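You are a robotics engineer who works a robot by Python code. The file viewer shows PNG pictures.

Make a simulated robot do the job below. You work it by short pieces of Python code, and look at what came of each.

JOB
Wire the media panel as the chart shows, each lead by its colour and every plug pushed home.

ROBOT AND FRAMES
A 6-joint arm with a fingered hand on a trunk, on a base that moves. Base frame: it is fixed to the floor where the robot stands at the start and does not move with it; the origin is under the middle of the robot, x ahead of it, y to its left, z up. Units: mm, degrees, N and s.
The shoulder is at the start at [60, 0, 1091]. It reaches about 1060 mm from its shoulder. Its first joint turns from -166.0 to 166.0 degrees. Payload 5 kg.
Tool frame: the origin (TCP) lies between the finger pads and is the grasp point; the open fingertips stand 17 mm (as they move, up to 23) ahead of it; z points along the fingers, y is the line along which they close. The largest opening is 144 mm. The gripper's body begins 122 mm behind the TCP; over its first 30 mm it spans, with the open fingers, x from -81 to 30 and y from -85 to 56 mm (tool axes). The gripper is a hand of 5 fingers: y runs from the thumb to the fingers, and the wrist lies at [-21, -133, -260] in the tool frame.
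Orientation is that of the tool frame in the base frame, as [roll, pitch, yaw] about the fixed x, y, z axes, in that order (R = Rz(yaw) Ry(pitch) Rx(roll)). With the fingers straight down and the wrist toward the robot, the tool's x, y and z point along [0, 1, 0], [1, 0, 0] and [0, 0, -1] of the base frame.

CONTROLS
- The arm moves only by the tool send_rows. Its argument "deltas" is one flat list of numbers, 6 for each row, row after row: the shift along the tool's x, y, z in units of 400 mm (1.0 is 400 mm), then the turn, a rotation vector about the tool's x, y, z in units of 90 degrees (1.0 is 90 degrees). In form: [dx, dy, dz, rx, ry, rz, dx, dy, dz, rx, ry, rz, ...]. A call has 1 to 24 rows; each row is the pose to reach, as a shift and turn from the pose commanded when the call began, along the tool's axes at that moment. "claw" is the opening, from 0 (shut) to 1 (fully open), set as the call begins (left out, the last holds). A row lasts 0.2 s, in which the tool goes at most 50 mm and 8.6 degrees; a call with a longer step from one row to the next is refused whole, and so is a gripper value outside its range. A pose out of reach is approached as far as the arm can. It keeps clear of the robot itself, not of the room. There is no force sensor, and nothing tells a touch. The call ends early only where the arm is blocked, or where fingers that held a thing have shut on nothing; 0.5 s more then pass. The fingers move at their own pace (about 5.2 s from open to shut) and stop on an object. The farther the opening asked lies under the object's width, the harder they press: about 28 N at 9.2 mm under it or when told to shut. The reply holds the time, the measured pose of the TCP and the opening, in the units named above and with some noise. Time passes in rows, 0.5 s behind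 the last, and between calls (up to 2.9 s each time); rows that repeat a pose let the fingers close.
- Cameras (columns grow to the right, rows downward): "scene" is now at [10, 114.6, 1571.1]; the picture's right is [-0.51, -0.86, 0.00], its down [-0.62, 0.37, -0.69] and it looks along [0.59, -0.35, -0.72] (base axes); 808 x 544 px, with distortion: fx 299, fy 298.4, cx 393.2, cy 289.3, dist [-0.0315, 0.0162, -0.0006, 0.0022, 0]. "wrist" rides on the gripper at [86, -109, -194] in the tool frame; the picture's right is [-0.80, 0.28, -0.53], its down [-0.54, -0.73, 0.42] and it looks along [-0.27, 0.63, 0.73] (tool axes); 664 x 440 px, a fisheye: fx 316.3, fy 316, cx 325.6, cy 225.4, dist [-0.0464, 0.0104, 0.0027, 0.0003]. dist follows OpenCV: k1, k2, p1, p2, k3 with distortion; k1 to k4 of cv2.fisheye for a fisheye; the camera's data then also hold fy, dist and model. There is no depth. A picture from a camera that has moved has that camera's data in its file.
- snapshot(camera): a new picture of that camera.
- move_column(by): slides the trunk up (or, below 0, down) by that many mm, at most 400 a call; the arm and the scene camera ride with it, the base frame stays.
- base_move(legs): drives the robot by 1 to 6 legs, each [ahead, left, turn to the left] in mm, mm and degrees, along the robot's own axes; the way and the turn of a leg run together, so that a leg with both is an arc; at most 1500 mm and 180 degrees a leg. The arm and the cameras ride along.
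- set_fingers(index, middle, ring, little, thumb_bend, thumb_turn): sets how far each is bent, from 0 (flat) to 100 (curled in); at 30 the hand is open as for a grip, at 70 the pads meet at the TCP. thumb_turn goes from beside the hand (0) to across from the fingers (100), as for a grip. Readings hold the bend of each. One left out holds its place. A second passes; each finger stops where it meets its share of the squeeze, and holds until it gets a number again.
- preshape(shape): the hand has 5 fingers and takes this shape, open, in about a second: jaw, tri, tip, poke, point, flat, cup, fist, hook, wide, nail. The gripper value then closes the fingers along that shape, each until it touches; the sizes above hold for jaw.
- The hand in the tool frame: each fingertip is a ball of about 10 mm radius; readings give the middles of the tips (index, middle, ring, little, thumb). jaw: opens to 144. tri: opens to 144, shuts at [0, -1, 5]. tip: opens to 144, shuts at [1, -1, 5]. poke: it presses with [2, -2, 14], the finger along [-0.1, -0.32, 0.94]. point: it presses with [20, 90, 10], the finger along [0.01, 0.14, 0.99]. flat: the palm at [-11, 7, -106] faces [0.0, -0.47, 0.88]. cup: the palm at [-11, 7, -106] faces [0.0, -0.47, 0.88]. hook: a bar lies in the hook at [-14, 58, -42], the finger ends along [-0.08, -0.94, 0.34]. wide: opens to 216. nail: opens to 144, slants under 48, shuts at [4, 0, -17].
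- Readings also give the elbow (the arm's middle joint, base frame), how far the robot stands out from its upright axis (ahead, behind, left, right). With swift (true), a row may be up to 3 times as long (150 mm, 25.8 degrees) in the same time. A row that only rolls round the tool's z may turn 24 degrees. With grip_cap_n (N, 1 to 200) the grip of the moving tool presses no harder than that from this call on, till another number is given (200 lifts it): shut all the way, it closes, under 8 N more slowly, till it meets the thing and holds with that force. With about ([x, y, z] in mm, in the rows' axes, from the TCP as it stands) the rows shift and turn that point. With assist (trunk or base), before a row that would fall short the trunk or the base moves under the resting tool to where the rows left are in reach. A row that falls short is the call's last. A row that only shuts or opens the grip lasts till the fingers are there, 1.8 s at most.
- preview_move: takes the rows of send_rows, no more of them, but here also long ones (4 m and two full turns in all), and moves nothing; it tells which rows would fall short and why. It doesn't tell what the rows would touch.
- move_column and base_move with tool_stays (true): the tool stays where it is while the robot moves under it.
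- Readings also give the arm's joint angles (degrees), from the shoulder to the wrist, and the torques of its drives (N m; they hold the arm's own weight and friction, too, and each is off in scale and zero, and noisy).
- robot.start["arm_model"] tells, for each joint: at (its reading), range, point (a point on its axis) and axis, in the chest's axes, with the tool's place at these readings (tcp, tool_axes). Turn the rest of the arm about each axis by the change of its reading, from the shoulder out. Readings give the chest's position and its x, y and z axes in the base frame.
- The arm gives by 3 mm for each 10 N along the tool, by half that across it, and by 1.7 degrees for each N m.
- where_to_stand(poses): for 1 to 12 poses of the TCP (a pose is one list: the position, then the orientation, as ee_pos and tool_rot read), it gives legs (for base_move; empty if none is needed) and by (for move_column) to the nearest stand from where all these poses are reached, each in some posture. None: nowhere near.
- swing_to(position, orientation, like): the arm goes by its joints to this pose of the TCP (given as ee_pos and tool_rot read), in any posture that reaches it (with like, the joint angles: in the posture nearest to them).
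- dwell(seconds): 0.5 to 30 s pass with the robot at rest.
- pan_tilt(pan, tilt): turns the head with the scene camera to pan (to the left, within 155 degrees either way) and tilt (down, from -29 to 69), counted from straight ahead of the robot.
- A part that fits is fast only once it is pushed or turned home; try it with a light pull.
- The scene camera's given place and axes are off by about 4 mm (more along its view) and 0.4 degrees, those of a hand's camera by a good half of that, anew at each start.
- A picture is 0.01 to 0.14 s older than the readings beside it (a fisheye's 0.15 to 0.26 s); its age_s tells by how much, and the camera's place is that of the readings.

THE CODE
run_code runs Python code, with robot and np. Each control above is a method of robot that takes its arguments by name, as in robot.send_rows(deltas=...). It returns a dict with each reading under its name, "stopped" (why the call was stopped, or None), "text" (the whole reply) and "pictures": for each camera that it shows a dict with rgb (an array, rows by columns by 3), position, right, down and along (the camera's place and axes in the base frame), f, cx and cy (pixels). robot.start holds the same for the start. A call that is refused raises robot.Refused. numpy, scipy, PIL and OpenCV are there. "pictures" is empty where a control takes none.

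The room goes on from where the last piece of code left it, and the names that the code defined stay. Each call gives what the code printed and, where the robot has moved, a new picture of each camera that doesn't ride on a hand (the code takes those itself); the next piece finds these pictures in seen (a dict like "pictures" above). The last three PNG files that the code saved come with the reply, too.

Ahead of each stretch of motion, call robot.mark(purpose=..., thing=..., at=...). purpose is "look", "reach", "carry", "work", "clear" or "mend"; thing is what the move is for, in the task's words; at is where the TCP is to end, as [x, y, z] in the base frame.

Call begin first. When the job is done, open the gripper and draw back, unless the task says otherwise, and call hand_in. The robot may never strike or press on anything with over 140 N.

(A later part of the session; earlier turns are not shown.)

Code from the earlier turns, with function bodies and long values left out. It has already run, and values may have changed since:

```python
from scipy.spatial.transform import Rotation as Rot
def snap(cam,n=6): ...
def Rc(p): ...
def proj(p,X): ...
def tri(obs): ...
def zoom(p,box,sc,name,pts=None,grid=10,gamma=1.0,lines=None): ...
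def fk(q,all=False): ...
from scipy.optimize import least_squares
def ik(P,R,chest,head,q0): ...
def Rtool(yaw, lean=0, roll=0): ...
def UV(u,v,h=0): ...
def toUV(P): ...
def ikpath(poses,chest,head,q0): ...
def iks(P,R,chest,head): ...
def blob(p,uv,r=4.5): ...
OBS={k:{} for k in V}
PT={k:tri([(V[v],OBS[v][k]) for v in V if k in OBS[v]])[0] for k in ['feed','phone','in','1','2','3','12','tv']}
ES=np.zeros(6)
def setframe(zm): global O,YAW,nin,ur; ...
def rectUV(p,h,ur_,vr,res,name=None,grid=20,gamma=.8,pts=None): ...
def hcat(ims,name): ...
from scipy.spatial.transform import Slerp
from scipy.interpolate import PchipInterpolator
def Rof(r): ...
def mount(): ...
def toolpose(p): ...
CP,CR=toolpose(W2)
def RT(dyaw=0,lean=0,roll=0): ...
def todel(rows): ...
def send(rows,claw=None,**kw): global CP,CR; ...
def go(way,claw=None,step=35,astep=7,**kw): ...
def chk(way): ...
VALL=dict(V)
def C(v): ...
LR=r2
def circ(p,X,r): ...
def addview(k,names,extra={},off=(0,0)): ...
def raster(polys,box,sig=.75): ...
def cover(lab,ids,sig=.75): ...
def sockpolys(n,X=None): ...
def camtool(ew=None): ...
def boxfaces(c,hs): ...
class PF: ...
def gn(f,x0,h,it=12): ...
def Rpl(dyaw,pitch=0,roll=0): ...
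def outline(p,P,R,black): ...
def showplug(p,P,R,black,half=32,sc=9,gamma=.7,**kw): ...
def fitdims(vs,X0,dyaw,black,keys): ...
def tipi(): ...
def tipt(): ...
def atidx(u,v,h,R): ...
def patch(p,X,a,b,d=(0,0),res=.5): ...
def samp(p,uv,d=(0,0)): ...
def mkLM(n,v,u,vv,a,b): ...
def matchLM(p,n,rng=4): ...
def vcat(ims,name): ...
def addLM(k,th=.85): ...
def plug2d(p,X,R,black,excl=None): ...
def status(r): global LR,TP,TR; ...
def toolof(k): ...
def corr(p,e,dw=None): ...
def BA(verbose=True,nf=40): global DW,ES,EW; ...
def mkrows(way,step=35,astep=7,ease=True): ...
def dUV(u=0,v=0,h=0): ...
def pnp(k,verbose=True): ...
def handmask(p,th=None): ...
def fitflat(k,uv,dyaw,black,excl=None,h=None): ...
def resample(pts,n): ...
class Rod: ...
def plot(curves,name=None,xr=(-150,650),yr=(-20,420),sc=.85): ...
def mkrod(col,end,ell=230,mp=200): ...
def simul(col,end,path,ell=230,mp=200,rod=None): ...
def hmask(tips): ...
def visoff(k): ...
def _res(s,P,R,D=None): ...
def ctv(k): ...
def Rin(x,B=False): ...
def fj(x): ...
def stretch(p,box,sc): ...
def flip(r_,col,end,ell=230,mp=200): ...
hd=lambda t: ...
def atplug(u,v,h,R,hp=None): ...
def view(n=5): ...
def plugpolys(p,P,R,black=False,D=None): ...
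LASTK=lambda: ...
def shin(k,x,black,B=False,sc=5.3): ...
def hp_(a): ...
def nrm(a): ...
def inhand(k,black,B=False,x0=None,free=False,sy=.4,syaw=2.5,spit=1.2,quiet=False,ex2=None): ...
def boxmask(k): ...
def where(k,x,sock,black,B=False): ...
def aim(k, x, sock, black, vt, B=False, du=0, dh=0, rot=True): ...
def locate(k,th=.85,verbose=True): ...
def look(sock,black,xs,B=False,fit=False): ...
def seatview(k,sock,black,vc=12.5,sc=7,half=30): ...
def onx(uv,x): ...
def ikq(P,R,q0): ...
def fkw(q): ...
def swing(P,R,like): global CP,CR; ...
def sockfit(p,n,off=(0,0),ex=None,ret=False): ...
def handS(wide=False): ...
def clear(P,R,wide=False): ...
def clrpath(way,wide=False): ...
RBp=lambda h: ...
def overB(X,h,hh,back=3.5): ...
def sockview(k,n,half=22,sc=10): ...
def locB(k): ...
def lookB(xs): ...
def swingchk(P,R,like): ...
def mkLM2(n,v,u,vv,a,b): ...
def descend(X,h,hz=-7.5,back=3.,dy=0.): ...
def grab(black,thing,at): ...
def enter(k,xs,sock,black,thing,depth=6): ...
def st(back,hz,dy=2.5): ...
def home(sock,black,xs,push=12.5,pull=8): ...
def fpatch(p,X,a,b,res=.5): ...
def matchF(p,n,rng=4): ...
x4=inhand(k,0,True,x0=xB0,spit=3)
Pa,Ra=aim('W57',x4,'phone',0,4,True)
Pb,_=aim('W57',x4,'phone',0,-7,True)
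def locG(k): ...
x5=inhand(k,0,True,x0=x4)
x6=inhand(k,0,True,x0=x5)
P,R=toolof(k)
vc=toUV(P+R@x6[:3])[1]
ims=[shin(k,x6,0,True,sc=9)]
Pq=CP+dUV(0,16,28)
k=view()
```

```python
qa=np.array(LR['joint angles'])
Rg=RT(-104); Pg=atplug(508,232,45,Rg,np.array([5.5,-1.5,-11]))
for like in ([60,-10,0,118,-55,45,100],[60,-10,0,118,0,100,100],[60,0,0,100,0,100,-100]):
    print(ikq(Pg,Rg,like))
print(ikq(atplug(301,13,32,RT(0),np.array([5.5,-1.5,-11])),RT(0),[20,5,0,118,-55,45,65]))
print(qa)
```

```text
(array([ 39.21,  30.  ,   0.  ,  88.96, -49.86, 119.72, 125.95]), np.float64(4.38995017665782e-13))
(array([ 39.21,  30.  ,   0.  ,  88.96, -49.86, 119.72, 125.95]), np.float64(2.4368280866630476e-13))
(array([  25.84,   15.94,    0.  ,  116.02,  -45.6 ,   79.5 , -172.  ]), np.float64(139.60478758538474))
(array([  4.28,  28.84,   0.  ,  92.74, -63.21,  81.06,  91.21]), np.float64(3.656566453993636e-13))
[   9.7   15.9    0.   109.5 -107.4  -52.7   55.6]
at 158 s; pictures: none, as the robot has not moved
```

```python
qb,_=ikq(Pg,Rg,[60,-10,0,118,-55,45,100])
def jpath(qa,qb,Pa,Pb,mids,n):
    ss=np.linspace(0,1,n+1)[1:]
    f=PchipInterpolator([0]+[m[0] for m in mids]+[1],np.array([Pa]+[m[1] for m in mids]+[Pb]))
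    q=qa.copy(); out=[]
    for s in ss:
        sw=np.clip((s-.03)/.97,0,1)
        w=qa[4:]+sw*(qb[4:]-qa[4:])
        g=lambda x:fkw(np.r_[x[0],x[1],0,x[2],w])[0]-f(s)
        x=least_squares(g,q[[0,1,3]]).x; q=np.r_[x[0],x[1],0,x[2],w]; P,R,_=fkw(q); out.append((P,R,q))
    return out
q0,_=ikq(CP,CR,qa)
jp=jpath(q0,qb,CP,Pg,[(.15,UV(150,80,120)),(.4,UV(280,130,140)),(.8,UV(460,210,110))],28)
Rp=CR;Pp=CP
for P,R,q in jp:
    c=clear(P,R); print(toUV(P).round(),q.round(),round(np.degrees(Rot.from_matrix(Rp.T@R).magnitude()),1),round(np.linalg.norm(P-Pp)),np.round(c[0::2]),R[:,2].round(2)); Rp=R;Pp=P
r=robot.preview_move(deltas=todel([(P,R) for P,R,q in jp[:24]])); print(r['text'])
```

```text
[100.  39.  74.] [  11.   11.    0.  114. -107.  -52.   56.] 3.0 29 [ 43. 113.  77.] [ 0.45 -0.09 -0.89]
[115.  54.  93.] [  11.    4.    0.  120. -105.  -45.   59.] 10.2 28 [ 62. 120.  95.] [ 0.45 -0.13 -0.88]
[131.  67. 109.] [  12.   -2.    0.  125. -103.  -39.   61.] 10.0 25 [ 80. 133. 109.] [ 0.44 -0.16 -0.88]
[147.  78. 119.] [  12.   -7.    0.  130. -101.  -33.   64.] 9.9 22 [ 93. 148. 118.] [ 0.43 -0.19 -0.89]
[164.  87. 124.] [ 13. -11.   0. 134. -99. -26.  66.] 9.8 20 [101. 166. 122.] [ 0.41 -0.2  -0.89]
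[182.  96. 128.] [ 13. -14.   0. 137. -96. -20.  69.] 9.7 20 [109. 187. 126.] [ 0.39 -0.21 -0.9 ]
[201. 103. 132.] [ 13. -17.   0. 139. -94. -14.  72.] 9.7 21 [116. 211. 129.] [ 0.37 -0.22 -0.9 ]
[220. 109. 135.] [ 13. -19.   0. 141. -92.  -7.  74.] 9.6 21 [122. 236. 132.] [ 0.35 -0.22 -0.91]
[239. 116. 138.] [ 13. -21.   0. 143. -90.  -1.  77.] 9.6 21 [128. 262. 134.] [ 0.34 -0.21 -0.92]
[258. 122. 139.] [ 13. -22.   0. 144. -88.   6.  79.] 9.5 20 [133. 275. 135.] [ 0.32 -0.21 -0.92]
[277. 129. 140.] [ 13. -23.   0. 144. -86.  12.  82.] 9.4 19 [138. 273. 136.] [ 0.31 -0.19 -0.93]
[294. 136. 140.] [ 12. -24.   0. 144. -84.  18.  85.] 9.4 19 [144. 272. 137.] [ 0.31 -0.18 -0.94]
[312. 143. 139.] [ 12. -24.   0. 144. -82.  25.  87.] 9.5 20 [150. 274. 137.] [ 0.3  -0.16 -0.94]
[330. 151. 138.] [ 12. -23.   0. 144. -80.  31.  90.] 9.7 20 [157. 278. 136.] [ 0.29 -0.15 -0.94]
[348. 159. 136.] [ 13. -22.   0. 142. -77.  37.  92.] 9.8 20 [164. 286. 136.] [ 0.29 -0.14 -0.95]
[366. 167. 134.] [ 13. -21.   0. 141. -75.  44.  95.] 10.0 20 [171. 297. 135.] [ 0.28 -0.13 -0.95]
[384. 175. 131.] [ 14. -19.   0. 138. -73.  50.  97.] 10.2 19 [179. 312. 133.] [ 0.28 -0.13 -0.95]
[401. 182. 128.] [ 15. -16.   0. 136. -71.  56. 100.] 10.4 19 [188. 333. 132.] [ 0.27 -0.12 -0.96]
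[416. 189. 125.] [ 16. -13.   0. 132. -69.  63. 103.] 10.6 18 [194. 358. 129.] [ 0.26 -0.12 -0.96]
[431. 196. 121.] [ 18.  -9.   0. 129. -67.  69. 105.] 10.9 17 [195. 365. 127.] [ 0.24 -0.12 -0.96]
[444. 202. 116.] [ 20.  -6.   0. 124. -65.  75. 108.] 11.0 15 [193. 370. 121.] [ 0.23 -0.13 -0.97]
[456. 208. 112.] [ 22.  -2.   0. 120. -63.  82. 110.] 11.2 14 [188. 379. 116.] [ 0.21 -0.13 -0.97]
[466. 213. 106.] [ 24.   3.   0. 115. -60.  88. 113.] 11.3 12 [183. 392. 109.] [ 0.19 -0.13 -0.97]
[475. 217.  97.] [ 27.   7.   0. 110. -58.  94. 116.] 11.6 14 [177. 411.  99.] [ 0.16 -0.12 -0.98]
[483. 222.  84.] [ 29.  13.   0. 105. -56. 101. 118.] 11.9 16 [170. 436.  86.] [ 0.12 -0.11 -0.99]
[491. 226.  68.] [ 32.  18.   0. 100. -54. 107. 121.] 12.1 18 [166. 467.  71.] [ 0.08 -0.08 -0.99]
[497. 229.  51.] [ 36.  24.   0.  94. -52. 113. 123.] 12.2 18 [164. 491.  55.] [ 0.04 -0.05 -1.  ]
[502. 232.  34.] [ 39.  30.   0.  89. -50. 120. 126.] 12.3 18 [165. 494.  39.] [ 0. -0. -1.]
would fall short: row 20 (row 20: joint 3 at its end (1 is at the shoulder); short by 15.0 mm and 307.0 degrees; another posture of the arm reaches the last pose; with assist the robot looks for a place from which the rows are in reach)
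fingertips at the last pose, as now bent (base frame): [[553.0, -451.0, 919.0], [564.0, -420.0, 969.0], [558.0, -396.0, 977.0], [552.0, -379.0, 983.0], [593.0, -433.0, 925.0]]
at 158 s; pictures: scene
```

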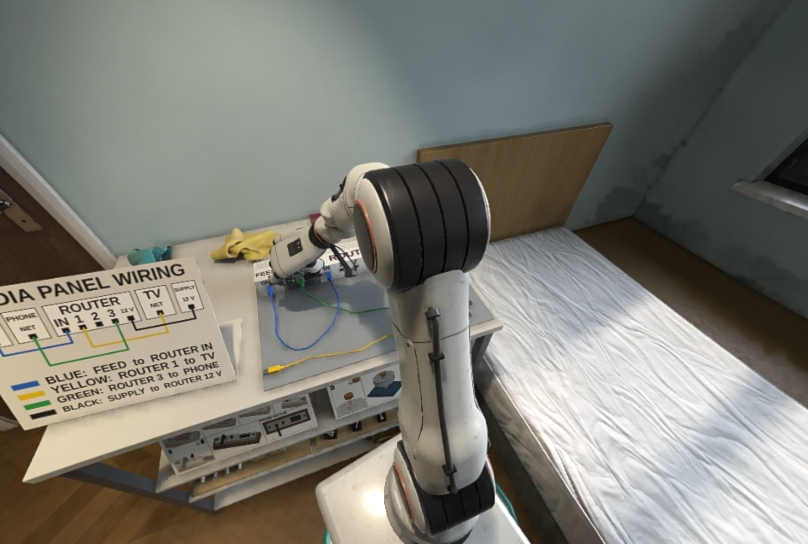

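```python
Pg=atplug(508,232,48,Rg,np.array([5.5,-1.5,-11])); qb,_=ikq(Pg,Rg,[60,-10,0,118,-55,45,100])
fine=jpath(q0,qb,CP,Pg,[(.12,UV(125,55,105)),(.33,UV(235,70,125)),(.55,UV(350,115,125)),(.8,UV(460,195,105))],200)
def resample(fine,astep=7.8,step=30):
    Ps=[CP]+[f[0] for f in fine]; Rs=[CR]+[f[1] for f in fine]
    ds=[max(np.linalg.norm(Ps[i+1]-Ps[i])/step,np.degrees(Rot.from_matrix(Rs[i].T@Rs[i+1]).magnitude())/astep) for i in range(len(fine))]
    T=np.r_[0,np.cumsum(ds)]; n=int(np.ceil(T[-1])); w=np.r_[.5,np.ones(n-1),.45,.08]; ts=np.minimum(np.cumsum(w)/w.sum()*T[-1],T[-1])
    f=PchipInterpolator(T,np.array(Ps)); sl=Slerp(T,Rot.from_matrix(Rs)); fq=PchipInterpolator(T[1:],np.array([x[2] for x in fine]))
    return [(f(t),sl(t).as_matrix()) for t in ts],[fq(t) for t in ts]
rows,qs=resample(fine)
for (P,R),q in zip(rows,qs):
    c=clear(P,R); print(toUV(P).round(),q.round(),np.round(c[0::2]),c[3])
r=robot.preview_move(deltas=todel(rows[:22])); print(len(rows),r['text'])
```

```text
[92. 31. 66.] [  10.   13.    0.  111. -107.  -53.   56.] [ 33. 109.  68.] palm
[101.  40.  81.] [  10.    9.    0.  115. -106.  -49.   57.] [ 46. 111.  84.] palm
[110.  47.  94.] [  11.    5.    0.  119. -104.  -44.   59.] [ 57. 116.  95.] palm
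[120.  53. 103.] [  11.    1.    0.  123. -103.  -39.   61.] [ 65. 124. 103.] palm
[131.  57. 108.] [  11.   -1.    0.  125. -101.  -34.   63.] [ 71. 134. 107.] palm
[144.  60. 112.] [ 11.  -4.   0. 128. -99. -29.  65.] [ 74. 147. 111.] palm
[158.  62. 116.] [ 11.  -6.   0. 130. -98. -24.  67.] [ 78. 162. 114.] palm
[173.  63. 119.] [ 11.  -7.   0. 131. -96. -19.  69.] [ 80. 179. 117.] palm
[189.  64. 121.] [ 12.  -9.   0. 133. -95. -14.  71.] [ 82. 198. 119.] palm
[205.  66. 123.] [ 12. -10.   0. 134. -93.  -9.  73.] [ 84. 218. 121.] palm
[221.  67. 125.] [ 12. -11.   0. 134. -91.  -4.  75.] [ 86. 239. 122.] palm
[236.  70. 125.] [ 12. -11.   0. 135. -90.   1.  77.] [ 87. 241. 122.] camera
[251.  74. 125.] [ 11. -12.   0. 136. -88.   6.  79.] [ 90. 238. 122.] camera
[267.  79. 125.] [ 11. -12.   0. 136. -86.  11.  82.] [ 92. 236. 123.] camera
[282.  84. 125.] [ 11. -13.   0. 136. -85.  16.  84.] [ 96. 236. 123.] camera
[297.  90. 125.] [ 11. -13.   0. 136. -83.  22.  86.] [100. 238. 123.] camera
[312.  96. 125.] [ 11. -13.   0. 136. -81.  27.  88.] [105. 242. 124.] camera
[326. 103. 125.] [ 11. -13.   0. 135. -80.  32.  90.] [110. 248. 125.] camera
[340. 110. 125.] [ 12. -12.   0. 135. -78.  36.  92.] [116. 256. 125.] camera
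[354. 117. 125.] [ 12. -12.   0. 134. -76.  41.  94.] [123. 266. 126.] camera
[367. 125. 125.] [ 12. -11.   0. 133. -75.  46.  96.] [131. 278. 126.] camera
[380. 133. 123.] [ 13. -10.   0. 131. -73.  51.  98.] [139. 294. 126.] camera
[393. 142. 122.] [ 14.  -9.   0. 130. -72.  56.  99.] [148. 312. 126.] camera
[405. 151. 120.] [ 15.  -8.   0. 128. -70.  60. 101.] [157. 332. 125.] camera
[417. 160. 118.] [ 16.  -6.   0. 127. -69.  65. 103.] [164. 346. 123.] wrist
[428. 169. 116.] [ 17.  -5.   0. 125. -67.  69. 105.] [168. 350. 121.] wrist
[438. 177. 113.] [ 18.  -3.   0. 122. -66.  73. 107.] [172. 355. 118.] wrist
[447. 184. 110.] [ 20.  -1.   0. 120. -64.  78. 108.] [171. 362. 115.] wrist
[455. 191. 107.] [ 21.   1.   0. 117. -63.  82. 110.] [171. 371. 111.] wrist
[462. 197. 104.] [ 23.   4.   0. 115. -61.  86. 112.] [170. 381. 107.] wrist
[469. 202.  99.] [ 24.   6.   0. 112. -60.  90. 113.] [168. 392. 103.] wrist
[475. 207.  94.] [ 26.   9.   0. 109. -59.  94. 115.] [166. 406.  97.] wrist
[480. 212.  87.] [ 28.  12.   0. 106. -57.  98. 117.] [164. 423.  90.] wrist
[485. 216.  79.] [ 30.  15.   0. 103. -56. 102. 118.] [162. 441.  82.] wrist
[490. 220.  71.] [ 32.  18.   0. 100. -55. 106. 120.] [161. 461.  74.] wrist
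[494. 224.  62.] [ 34.  21.   0.  97. -53. 110. 122.] [161. 483.  65.] wrist
[498. 228.  52.] [ 36.  25.   0.  93. -52. 114. 123.] [162. 492.  56.] palm
[501. 231.  42.] [ 38.  28.   0.  90. -51. 118. 125.] [164. 493.  47.] palm
[502. 232.  38.] [ 39.  30.   0.  89. -50. 120. 125.] [166. 494.  43.] palm
[502. 232.  37.] [ 39.  30.   0.  89. -50. 120. 126.] [166. 494.  42.] palm
40 every row is in reach
fingertips at the last pose, as now bent (base frame): [[676.0, -382.0, 951.0], [645.0, -351.0, 993.0], [619.0, -351.0, 999.0], [601.0, -351.0, 1003.0], [669.0, -339.0, 946.0]]
at 158 s; pictures: scene
```

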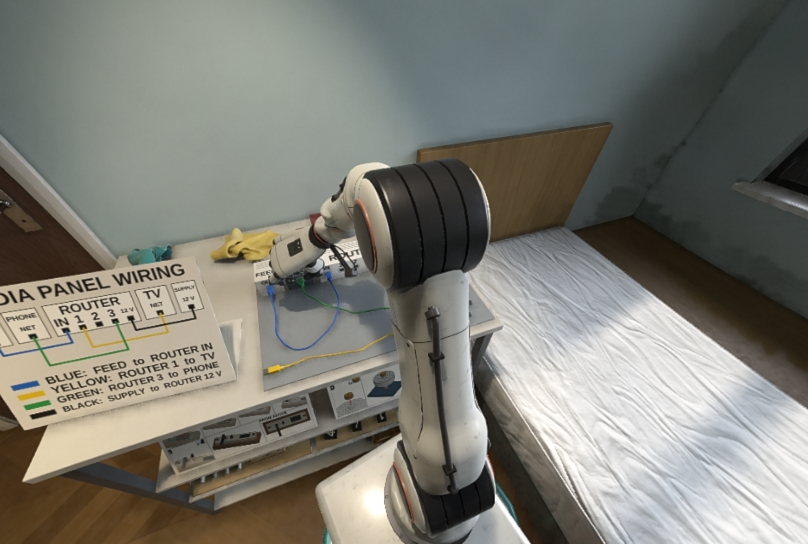

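```python
robot.mark(purpose='reach',thing='green lead, right plug',at=atplug(508,232,3,Rg,np.array([5.5,-1.5,-11])).tolist())
r=send(rows[:20],claw=.16)
if not r['stopped'] and np.abs(np.array(LR['joint angles'])-qs[19]).max()<10:
    send(rows[20:])
    k=view(); locate(k)
    hcat([zoom(VALL[k],(0,0,664,440),2,None,grid=50,gamma=.7,pts=proj(C(k),UV(508,232,6)))],'a.png')
    rectUV(corr(snap('scene'),ES),3,(-100,600),(-60,330),.5,'b.png',grid=50)
```

```text
t 162.6 stop None | TCP uvh [353.46 117.46 125.49] err cam [-0.2   0.45  0.51] ee [-0.72 -0.53 -0.03] rot err [-0.13 -0.23  0.21] [-0.02 -0.05  0.07] grip 22.8
   idx [  4.3  21.9 -15.4] thumb [  3.2 -22.2 -18.1] uvh [367.3  106.1  145.85] [332.15 131.86 138.49] q [11.9, -11.5, 0.0, 133.5, -76.6, 41.8, 94.0] tq [-0.26, -11.57, -2.04, -16.38, -1.84, -0.24, 0.0] chest [169.7, -128.3, 980.3]
t 167.7 stop None | TCP uvh [502.13 230.84  38.37] err cam [-0.17 -1.28  1.37] ee [0.43 0.02 0.55] rot err [ 0.07 -0.18  0.14] [ 0.1  -0.1   0.03] grip 22.8
   idx [  4.   22.2 -16. ] thumb [  3.2 -22.2 -18.1] uvh [500.63 253.37  54.33] [510.71 210.13  56.49] q [39.4, 29.6, 0.0, 89.1, -50.0, 120.0, 125.7] tq [-0.09, -25.94, -2.12, -12.17, -0.52, 1.19, 0.07] chest [169.6, -129.2, 980.5]
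view W62
pnp W62 0 rms 0.00 TCP [501.66 231.71  37.58] vis-cmd [-0.64 -0.42  0.58] rot [ 0.07 -0.18  0.14]
at 168 s; pictures: scene, a.png, b.png
```

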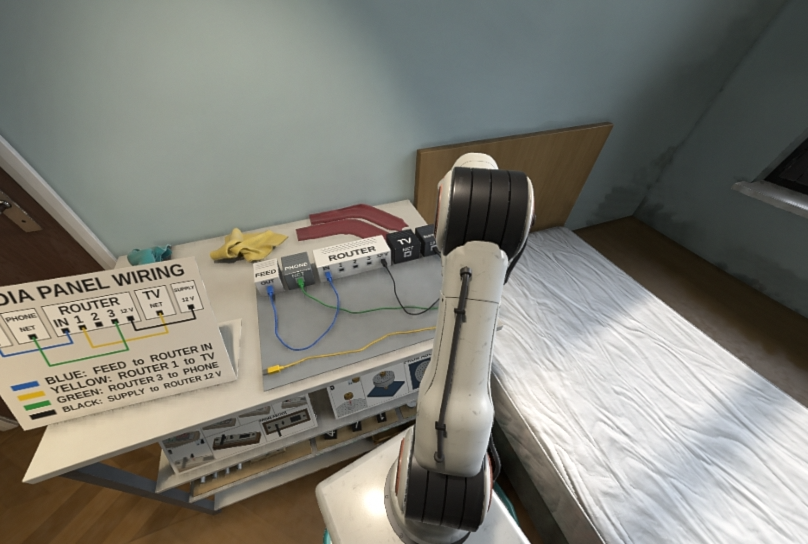

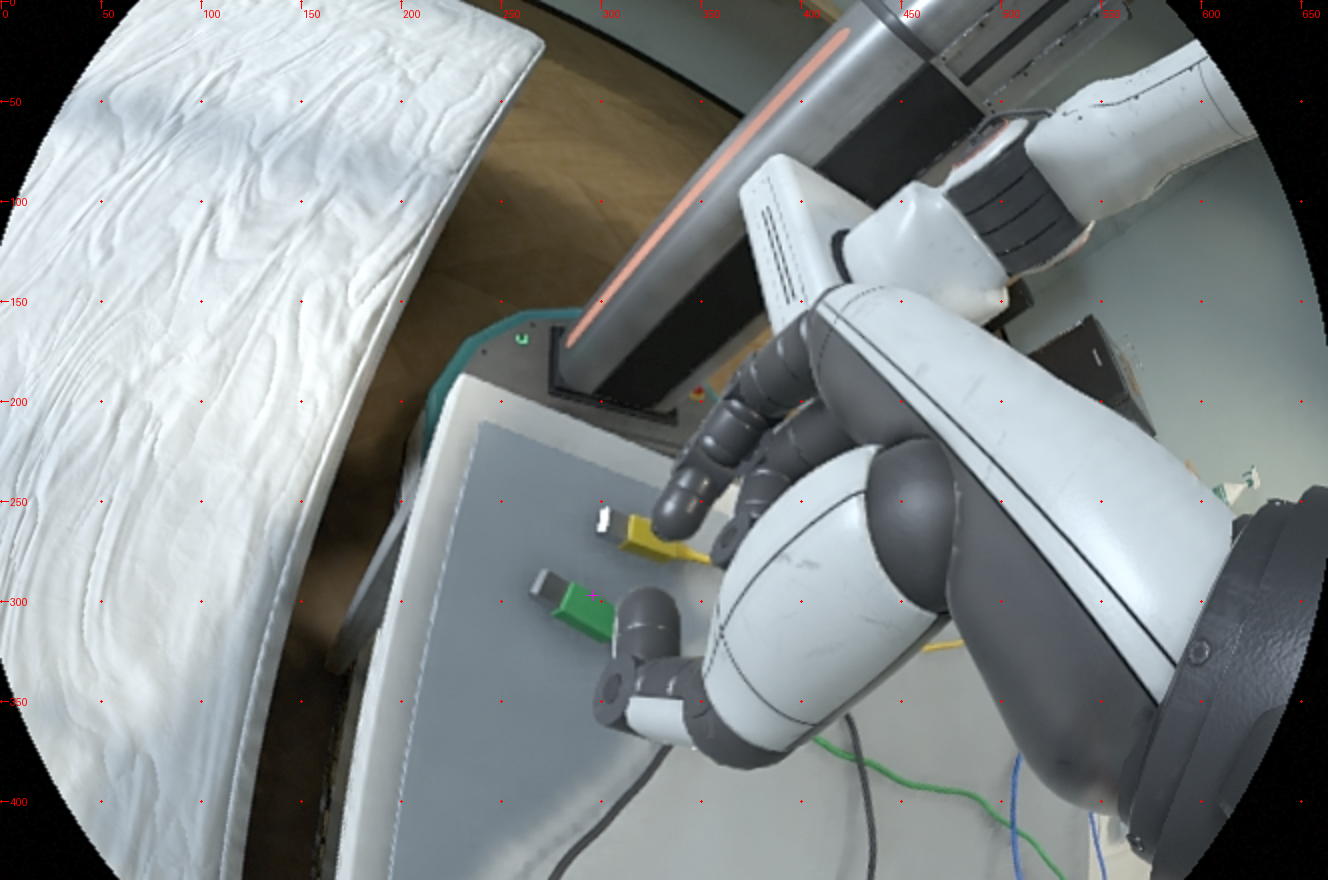

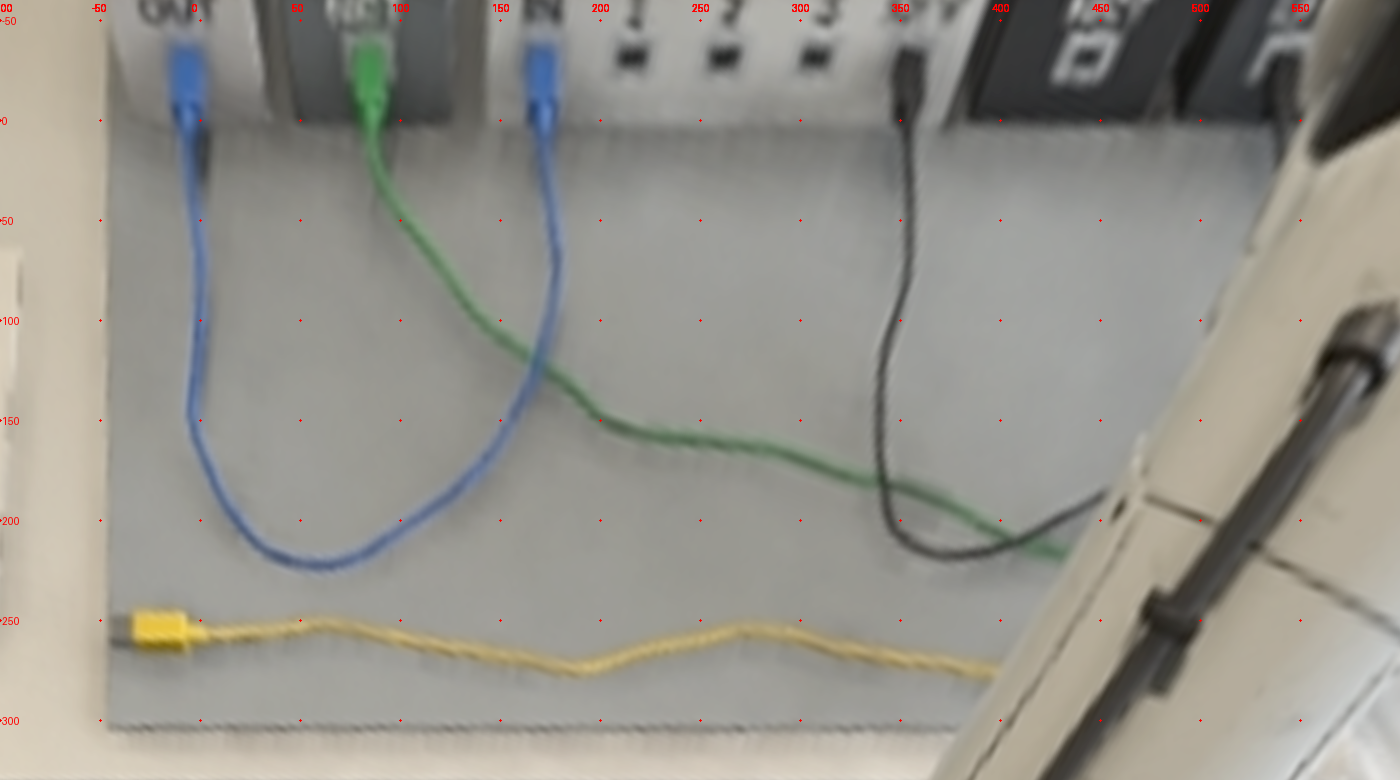

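```python
k='W62'; hm=hmask(VALL[k]['tips'])
XG,hG=fitflat(k,(294,307),-100,0,hm); XY,hY=fitflat(k,(324,268),-91,0,hm)
hcat([showplug(C(k),XG,Rpl(hG),0,half=40,sc=8,gamma=.7),showplug(C(k),XY,Rpl(hY),0,half=40,sc=8,gamma=.7)],'a.png')
rectUV(C(k),3,(200,600),(50,330),.4,'b.png',grid=50)
print(np.array(LR['fingertips']))
```

```text
plug at [508.77 224.32   4.51] heading -105.3 rms 0.69
plug at [483.15 266.53   4.51] heading -91.6 rms 2.29
[[  4.   22.2 -16. ]
 [-13.1  -4.9 -67.4]
 [-34.6  -9.7 -78.8]
 [-51.2 -12.6 -88.3]
 [  3.2 -22.2 -18.1]]
at 168 s; pictures: a.png, b.png
```

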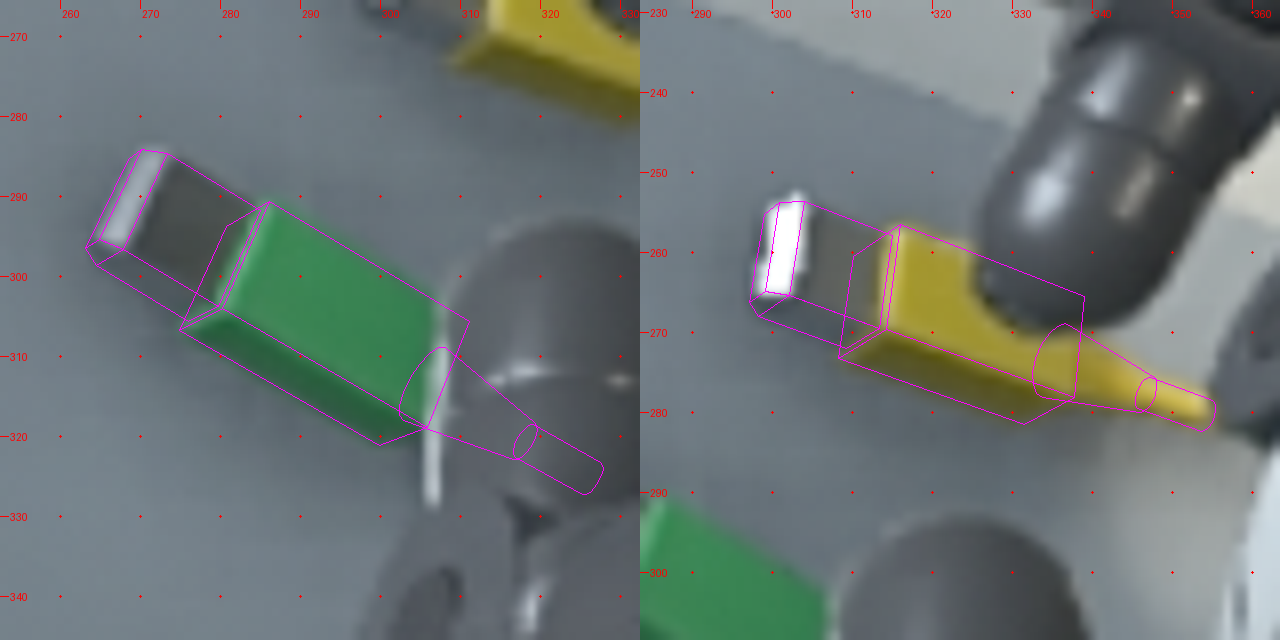

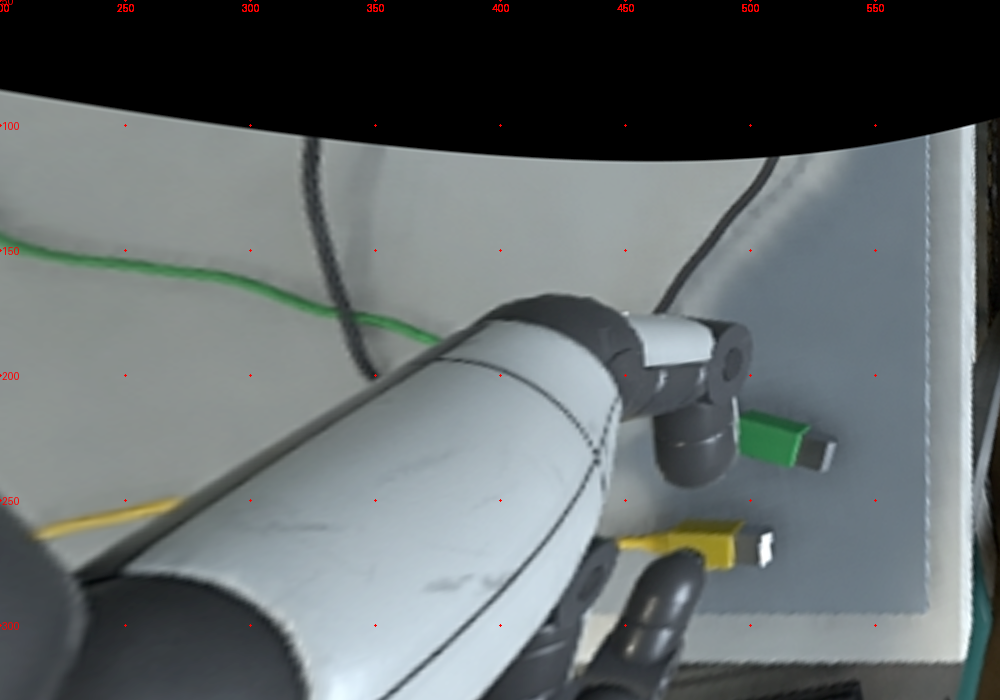

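```python
descend(XG,hG)
k=view(); x=inhand(k,0,free=True,x0=[6.6,0,-11.5,0,0,0])
hcat([zoom(VALL[k],(150,150,500,440),2.5,None,grid=50,gamma=.7),shin(k,x,0,sc=8)],'a.png')
HP=np.array([5.5,-1.5,-11.])
def wp(u,v,h,hd,*a): R=RT(hd); return (atplug(u,v,h,R),R)+a
way=[wp(506,227,20,-105,10),wp(475,290,34,-105),wp(435,330,50,-105),wp(400,310,85,-100),wp(385,220,95,-80),wp(350,120,75,-40),wp(301,48,34,0)]
chk(way); clrpath(way); print(robot.preview_move(deltas=todel([w[:2] for w in way]))['text'])
```

```text
t 169.6 stop None | TCP uvh [502.93 222.97  -3.17] err cam [-0.12 -0.02  4.33] ee [0.36 1.61 4.15] rot err [-0.57  0.12  0.14] [-0.6  0.1 -0. ] grip 22.4
   idx [  3.9  21.5 -16.7] thumb [  3.2 -22.2 -18.1] uvh [500.96 244.56  13.75] [511.94 202.24  14.71] q [39.1, 34.4, 0.0, 87.8, -47.0, 115.9, 130.1] tq [0.27, -20.59, -2.14, -9.02, -0.07, 0.82, -0.07] chest [169.5, -129.1, 980.5]
view W63
inhand W63 [  8.82  -2.9  -10.68   0.56   0.51  -0.21] mid [  3.55  -0.35 -17.4 ] rms 0.69 tip [ 34.72  -3.15 -10.9 ]
rows 24 end q [  4.  24.   0. 100. -63.  79.  94.] max joint step 8.6 max err 0.0 min q6 79.0
box 37.4 index row 23 | chart 199.9 wrist row 23 | mat 2.6 index row 0 | 
every row is in reach
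fingertips at the last pose, as now bent (base frame): [[766.0, -322.0, 848.0], [755.0, -294.0, 898.0], [733.0, -285.0, 910.0], [718.0, -280.0, 919.0], [773.0, -280.0, 849.0]]
at 170 s; pictures: scene, a.png
```

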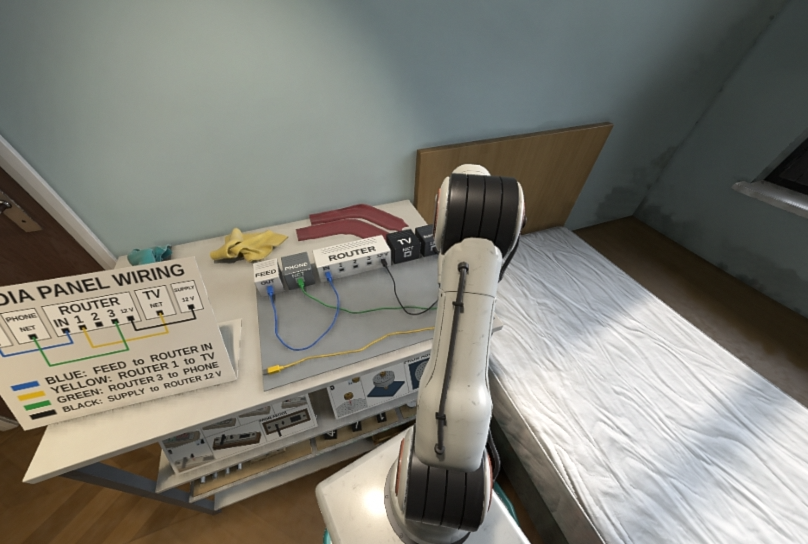

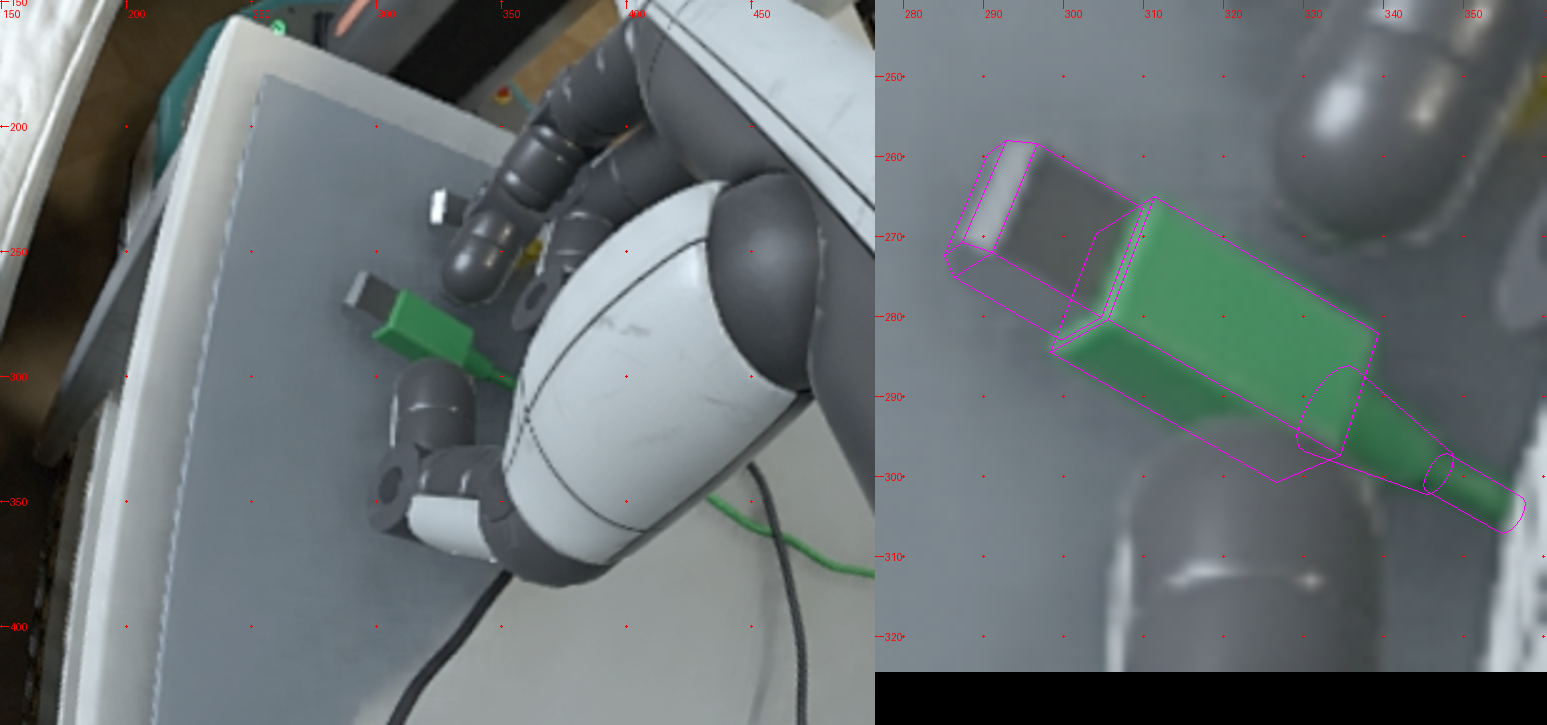

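```python
grab(0,'green plug to ROUTER 3',atplug(301,13,32,RT(0)).tolist())
HP=np.array([8,-1.5,-11.])
if 4<LR['grip_width']<18:
    go([(CP+dUV(-1,1,20),CR,8),wp(475,290,34,-105),wp(435,330,50,-105)],claw=0,grip_cap_n=22)
    k=view(); x=inhand(k,0,x0=[8,-1.5,-10.7,0,0,0])
    hcat([zoom(VALL[k],(150,100,664,440),2,None,grid=50,gamma=.7),shin(k,x,0,sc=7)],'a.png')
    rectUV(corr(snap('scene'),ES),3,(-100,600),(-60,330),.5,'b.png',grid=50)
```

```text
t 171.1 stop None | TCP uvh [502.58 223.56  -2.94] err cam [-0.46  0.57  5.36] ee [-1.87  2.22  5.55] rot err [-0.61  0.14  0.37] [-0.7  0.1  0.2] grip 10.2
   idx [  3.6  15.1 -15.5] thumb [  2.5 -15.1 -18.1] uvh [501.97 238.9   12.73] [509.08 209.5   15.01] q [39.1, 34.4, 0.0, 87.9, -47.0, 116.0, 130.1] tq [0.38, -21.34, -1.92, -9.37, -0.04, -0.46, -0.06] chest [169.2, -128.8, 980.5]
t 173.4 stop None | TCP uvh [427.   329.73  38.72] err cam [ 0.12  0.35 -0.28] ee [-0.29  1.66  0.65] rot err [0.12 0.11 0.43] [0.1  0.1  0.33] grip 5.6
   idx [  5.2  13.9 -15.1] thumb [  3.3 -15.3 -16.5] uvh [428.28 344.54  53.8 ] [434.21 315.88  55.26] q [37.4, 12.1, 0.0, 114.1, -42.6, 109.8, 135.1] tq [1.04, -16.96, -1.85, -11.34, -0.58, 1.62, 0.0] chest [169.3, -128.9, 980.5]
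view W64
inhand W64 [ 8.78 -1.16 -5.52  4.4  -1.51 -2.42] mid [  4.25  -0.7  -15.8 ] rms 1.49 tip [34.6  -3.15 -4.84]
at 173 s; pictures: scene, a.png, b.png
```

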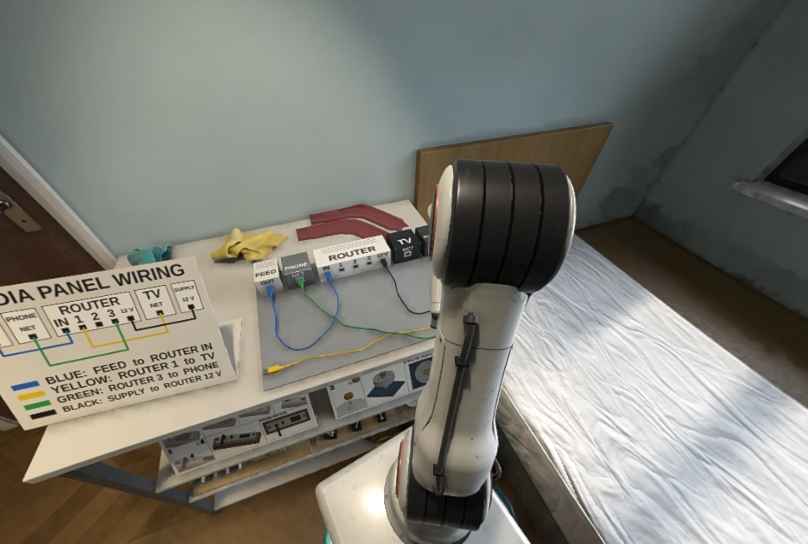

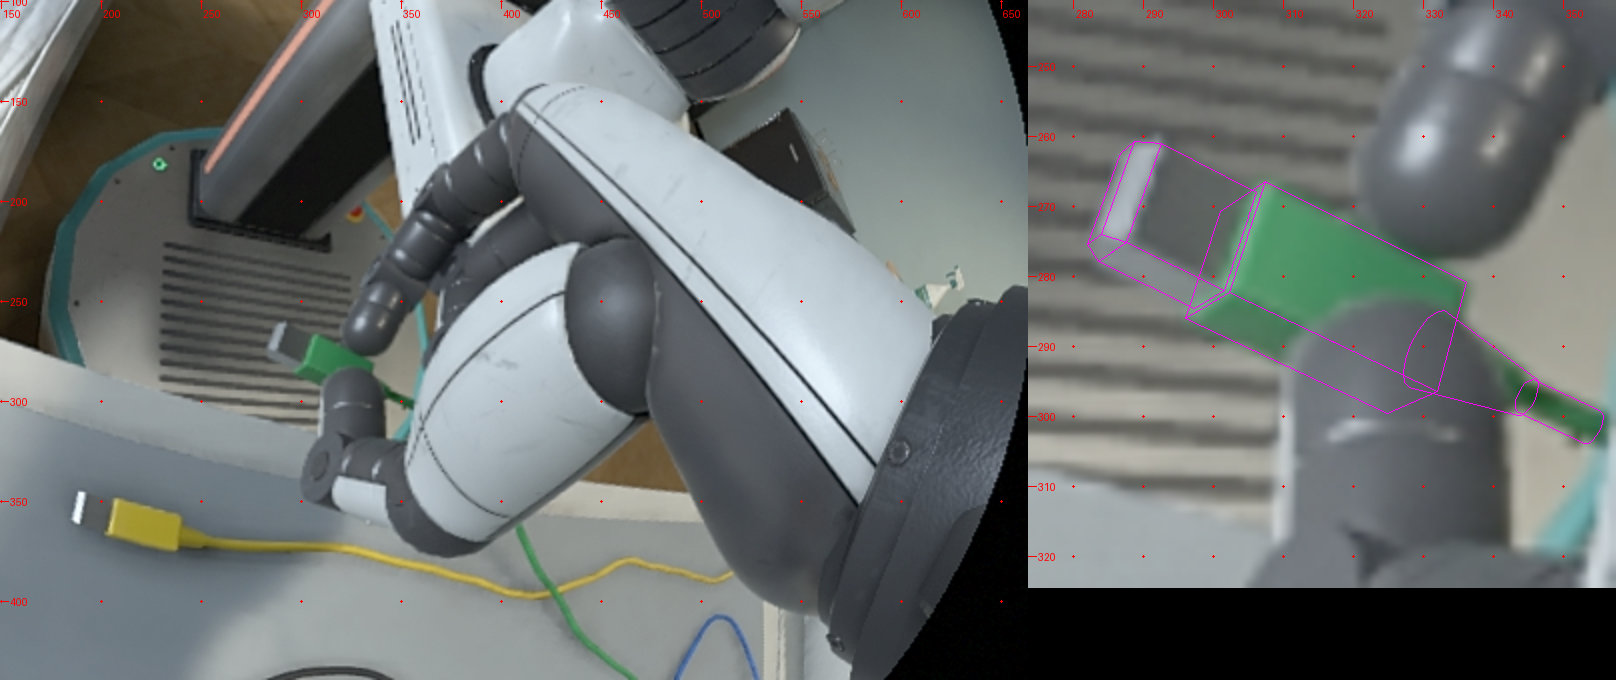

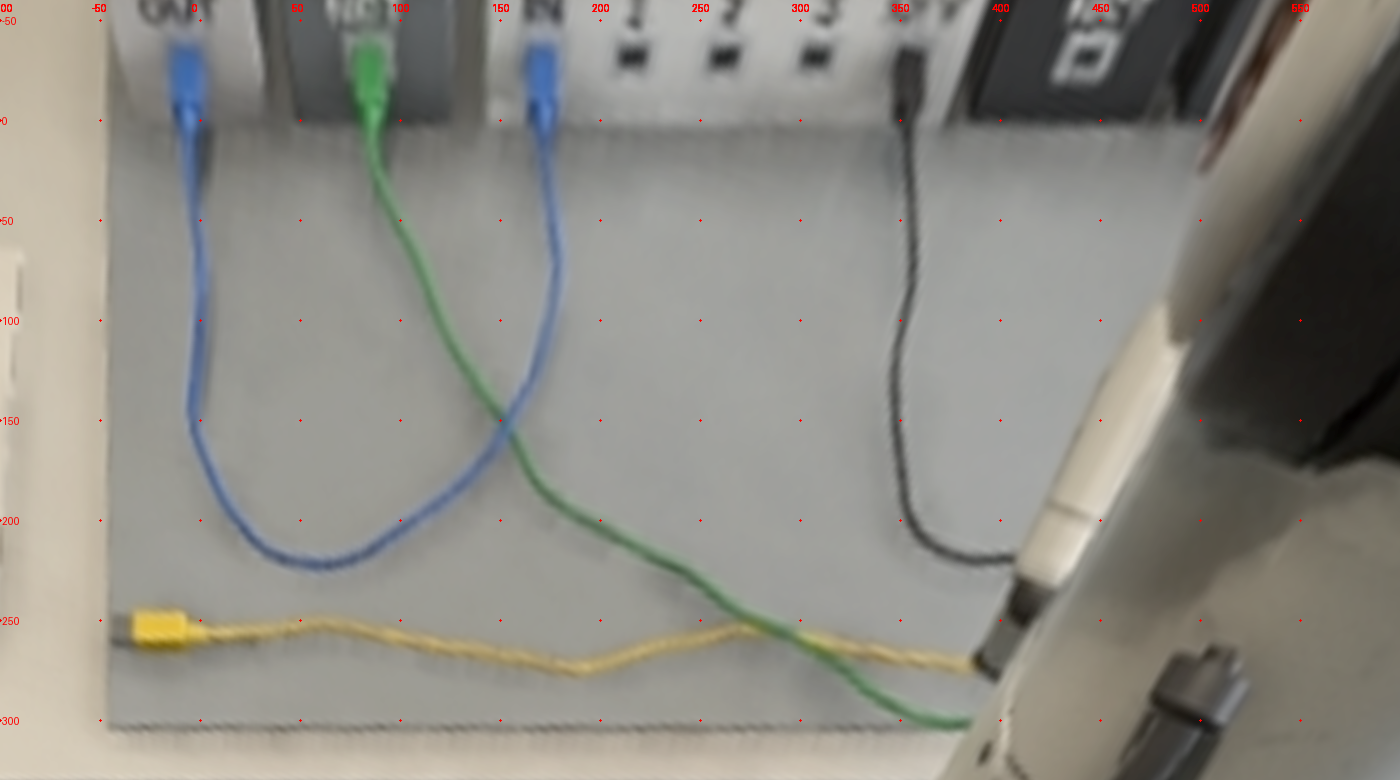

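```python
HP=np.array([9,-1.5,-7.])
way=[wp(412,285,68,-102),wp(392,205,75,-85),wp(355,115,66,-48),wp(312,64,52,-12),wp(301,48,34,0,14)]
chk(way); clrpath(way); go(way)
k=view(); locate(k); x=inhand(k,0,x0=x); where(k,x,'3',0)
hcat([zoom(VALL[k],(60,100,560,440),2,None,grid=50,gamma=.7,pts=proj(C(k),PT['3'])),shin(k,x,0,sc=7)],'a.png')
rectUV(corr(snap('scene'),ES),3,(-100,600),(-60,330),.5,'b.png',grid=50)
```

```text
rows 19 end q [  4.  23.   0. 101. -63.  79.  94.] max joint step 5.4 max err 0.0 min q6 79.0
box 41.2 index row 18 | chart 200.4 wrist row 18 | mat 32.0 index row 18 | 
t 177.5 stop None | TCP uvh [302.49  56.46  27.38] err cam [-0.01 -0.54  0.38] ee [-1.62  0.34 -0.95] rot err [ 0.05 -0.24  0.4 ] [ 0.2  -0.3   0.33] grip 5.8
   idx [  5.2  13.9 -15.1] thumb [  3.3 -15.3 -16.5] uvh [316.44  51.3   42.45] [287.23  52.99  43.88] q [4.0, 23.1, 0.0, 100.6, -62.9, 79.6, 93.6] tq [-0.11, -25.02, -2.1, -13.42, -2.0, 0.05, 0.15] chest [169.2, -127.5, 981.3]
view W65
pnp W65 12 rms 0.14 TCP [302.29  57.3   27.56] vis-cmd [-0.21  0.3   0.56] rot [-0.03 -0.26  0.41]
inhand W65 [ 8.2  -1.28 -4.66  2.25 -2.03 -1.94] mid [  4.25  -0.7  -15.8 ] rms 1.05 tip [34.06 -2.29 -3.74]
  rel socket: tip [-0.52 23.15 -0.85] centre [ 0.31 49.02  0.18] yaw,pitch,roll [ 1.83 -2.29 -1.97]
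at 178 s; pictures: scene, a.png, b.png
```

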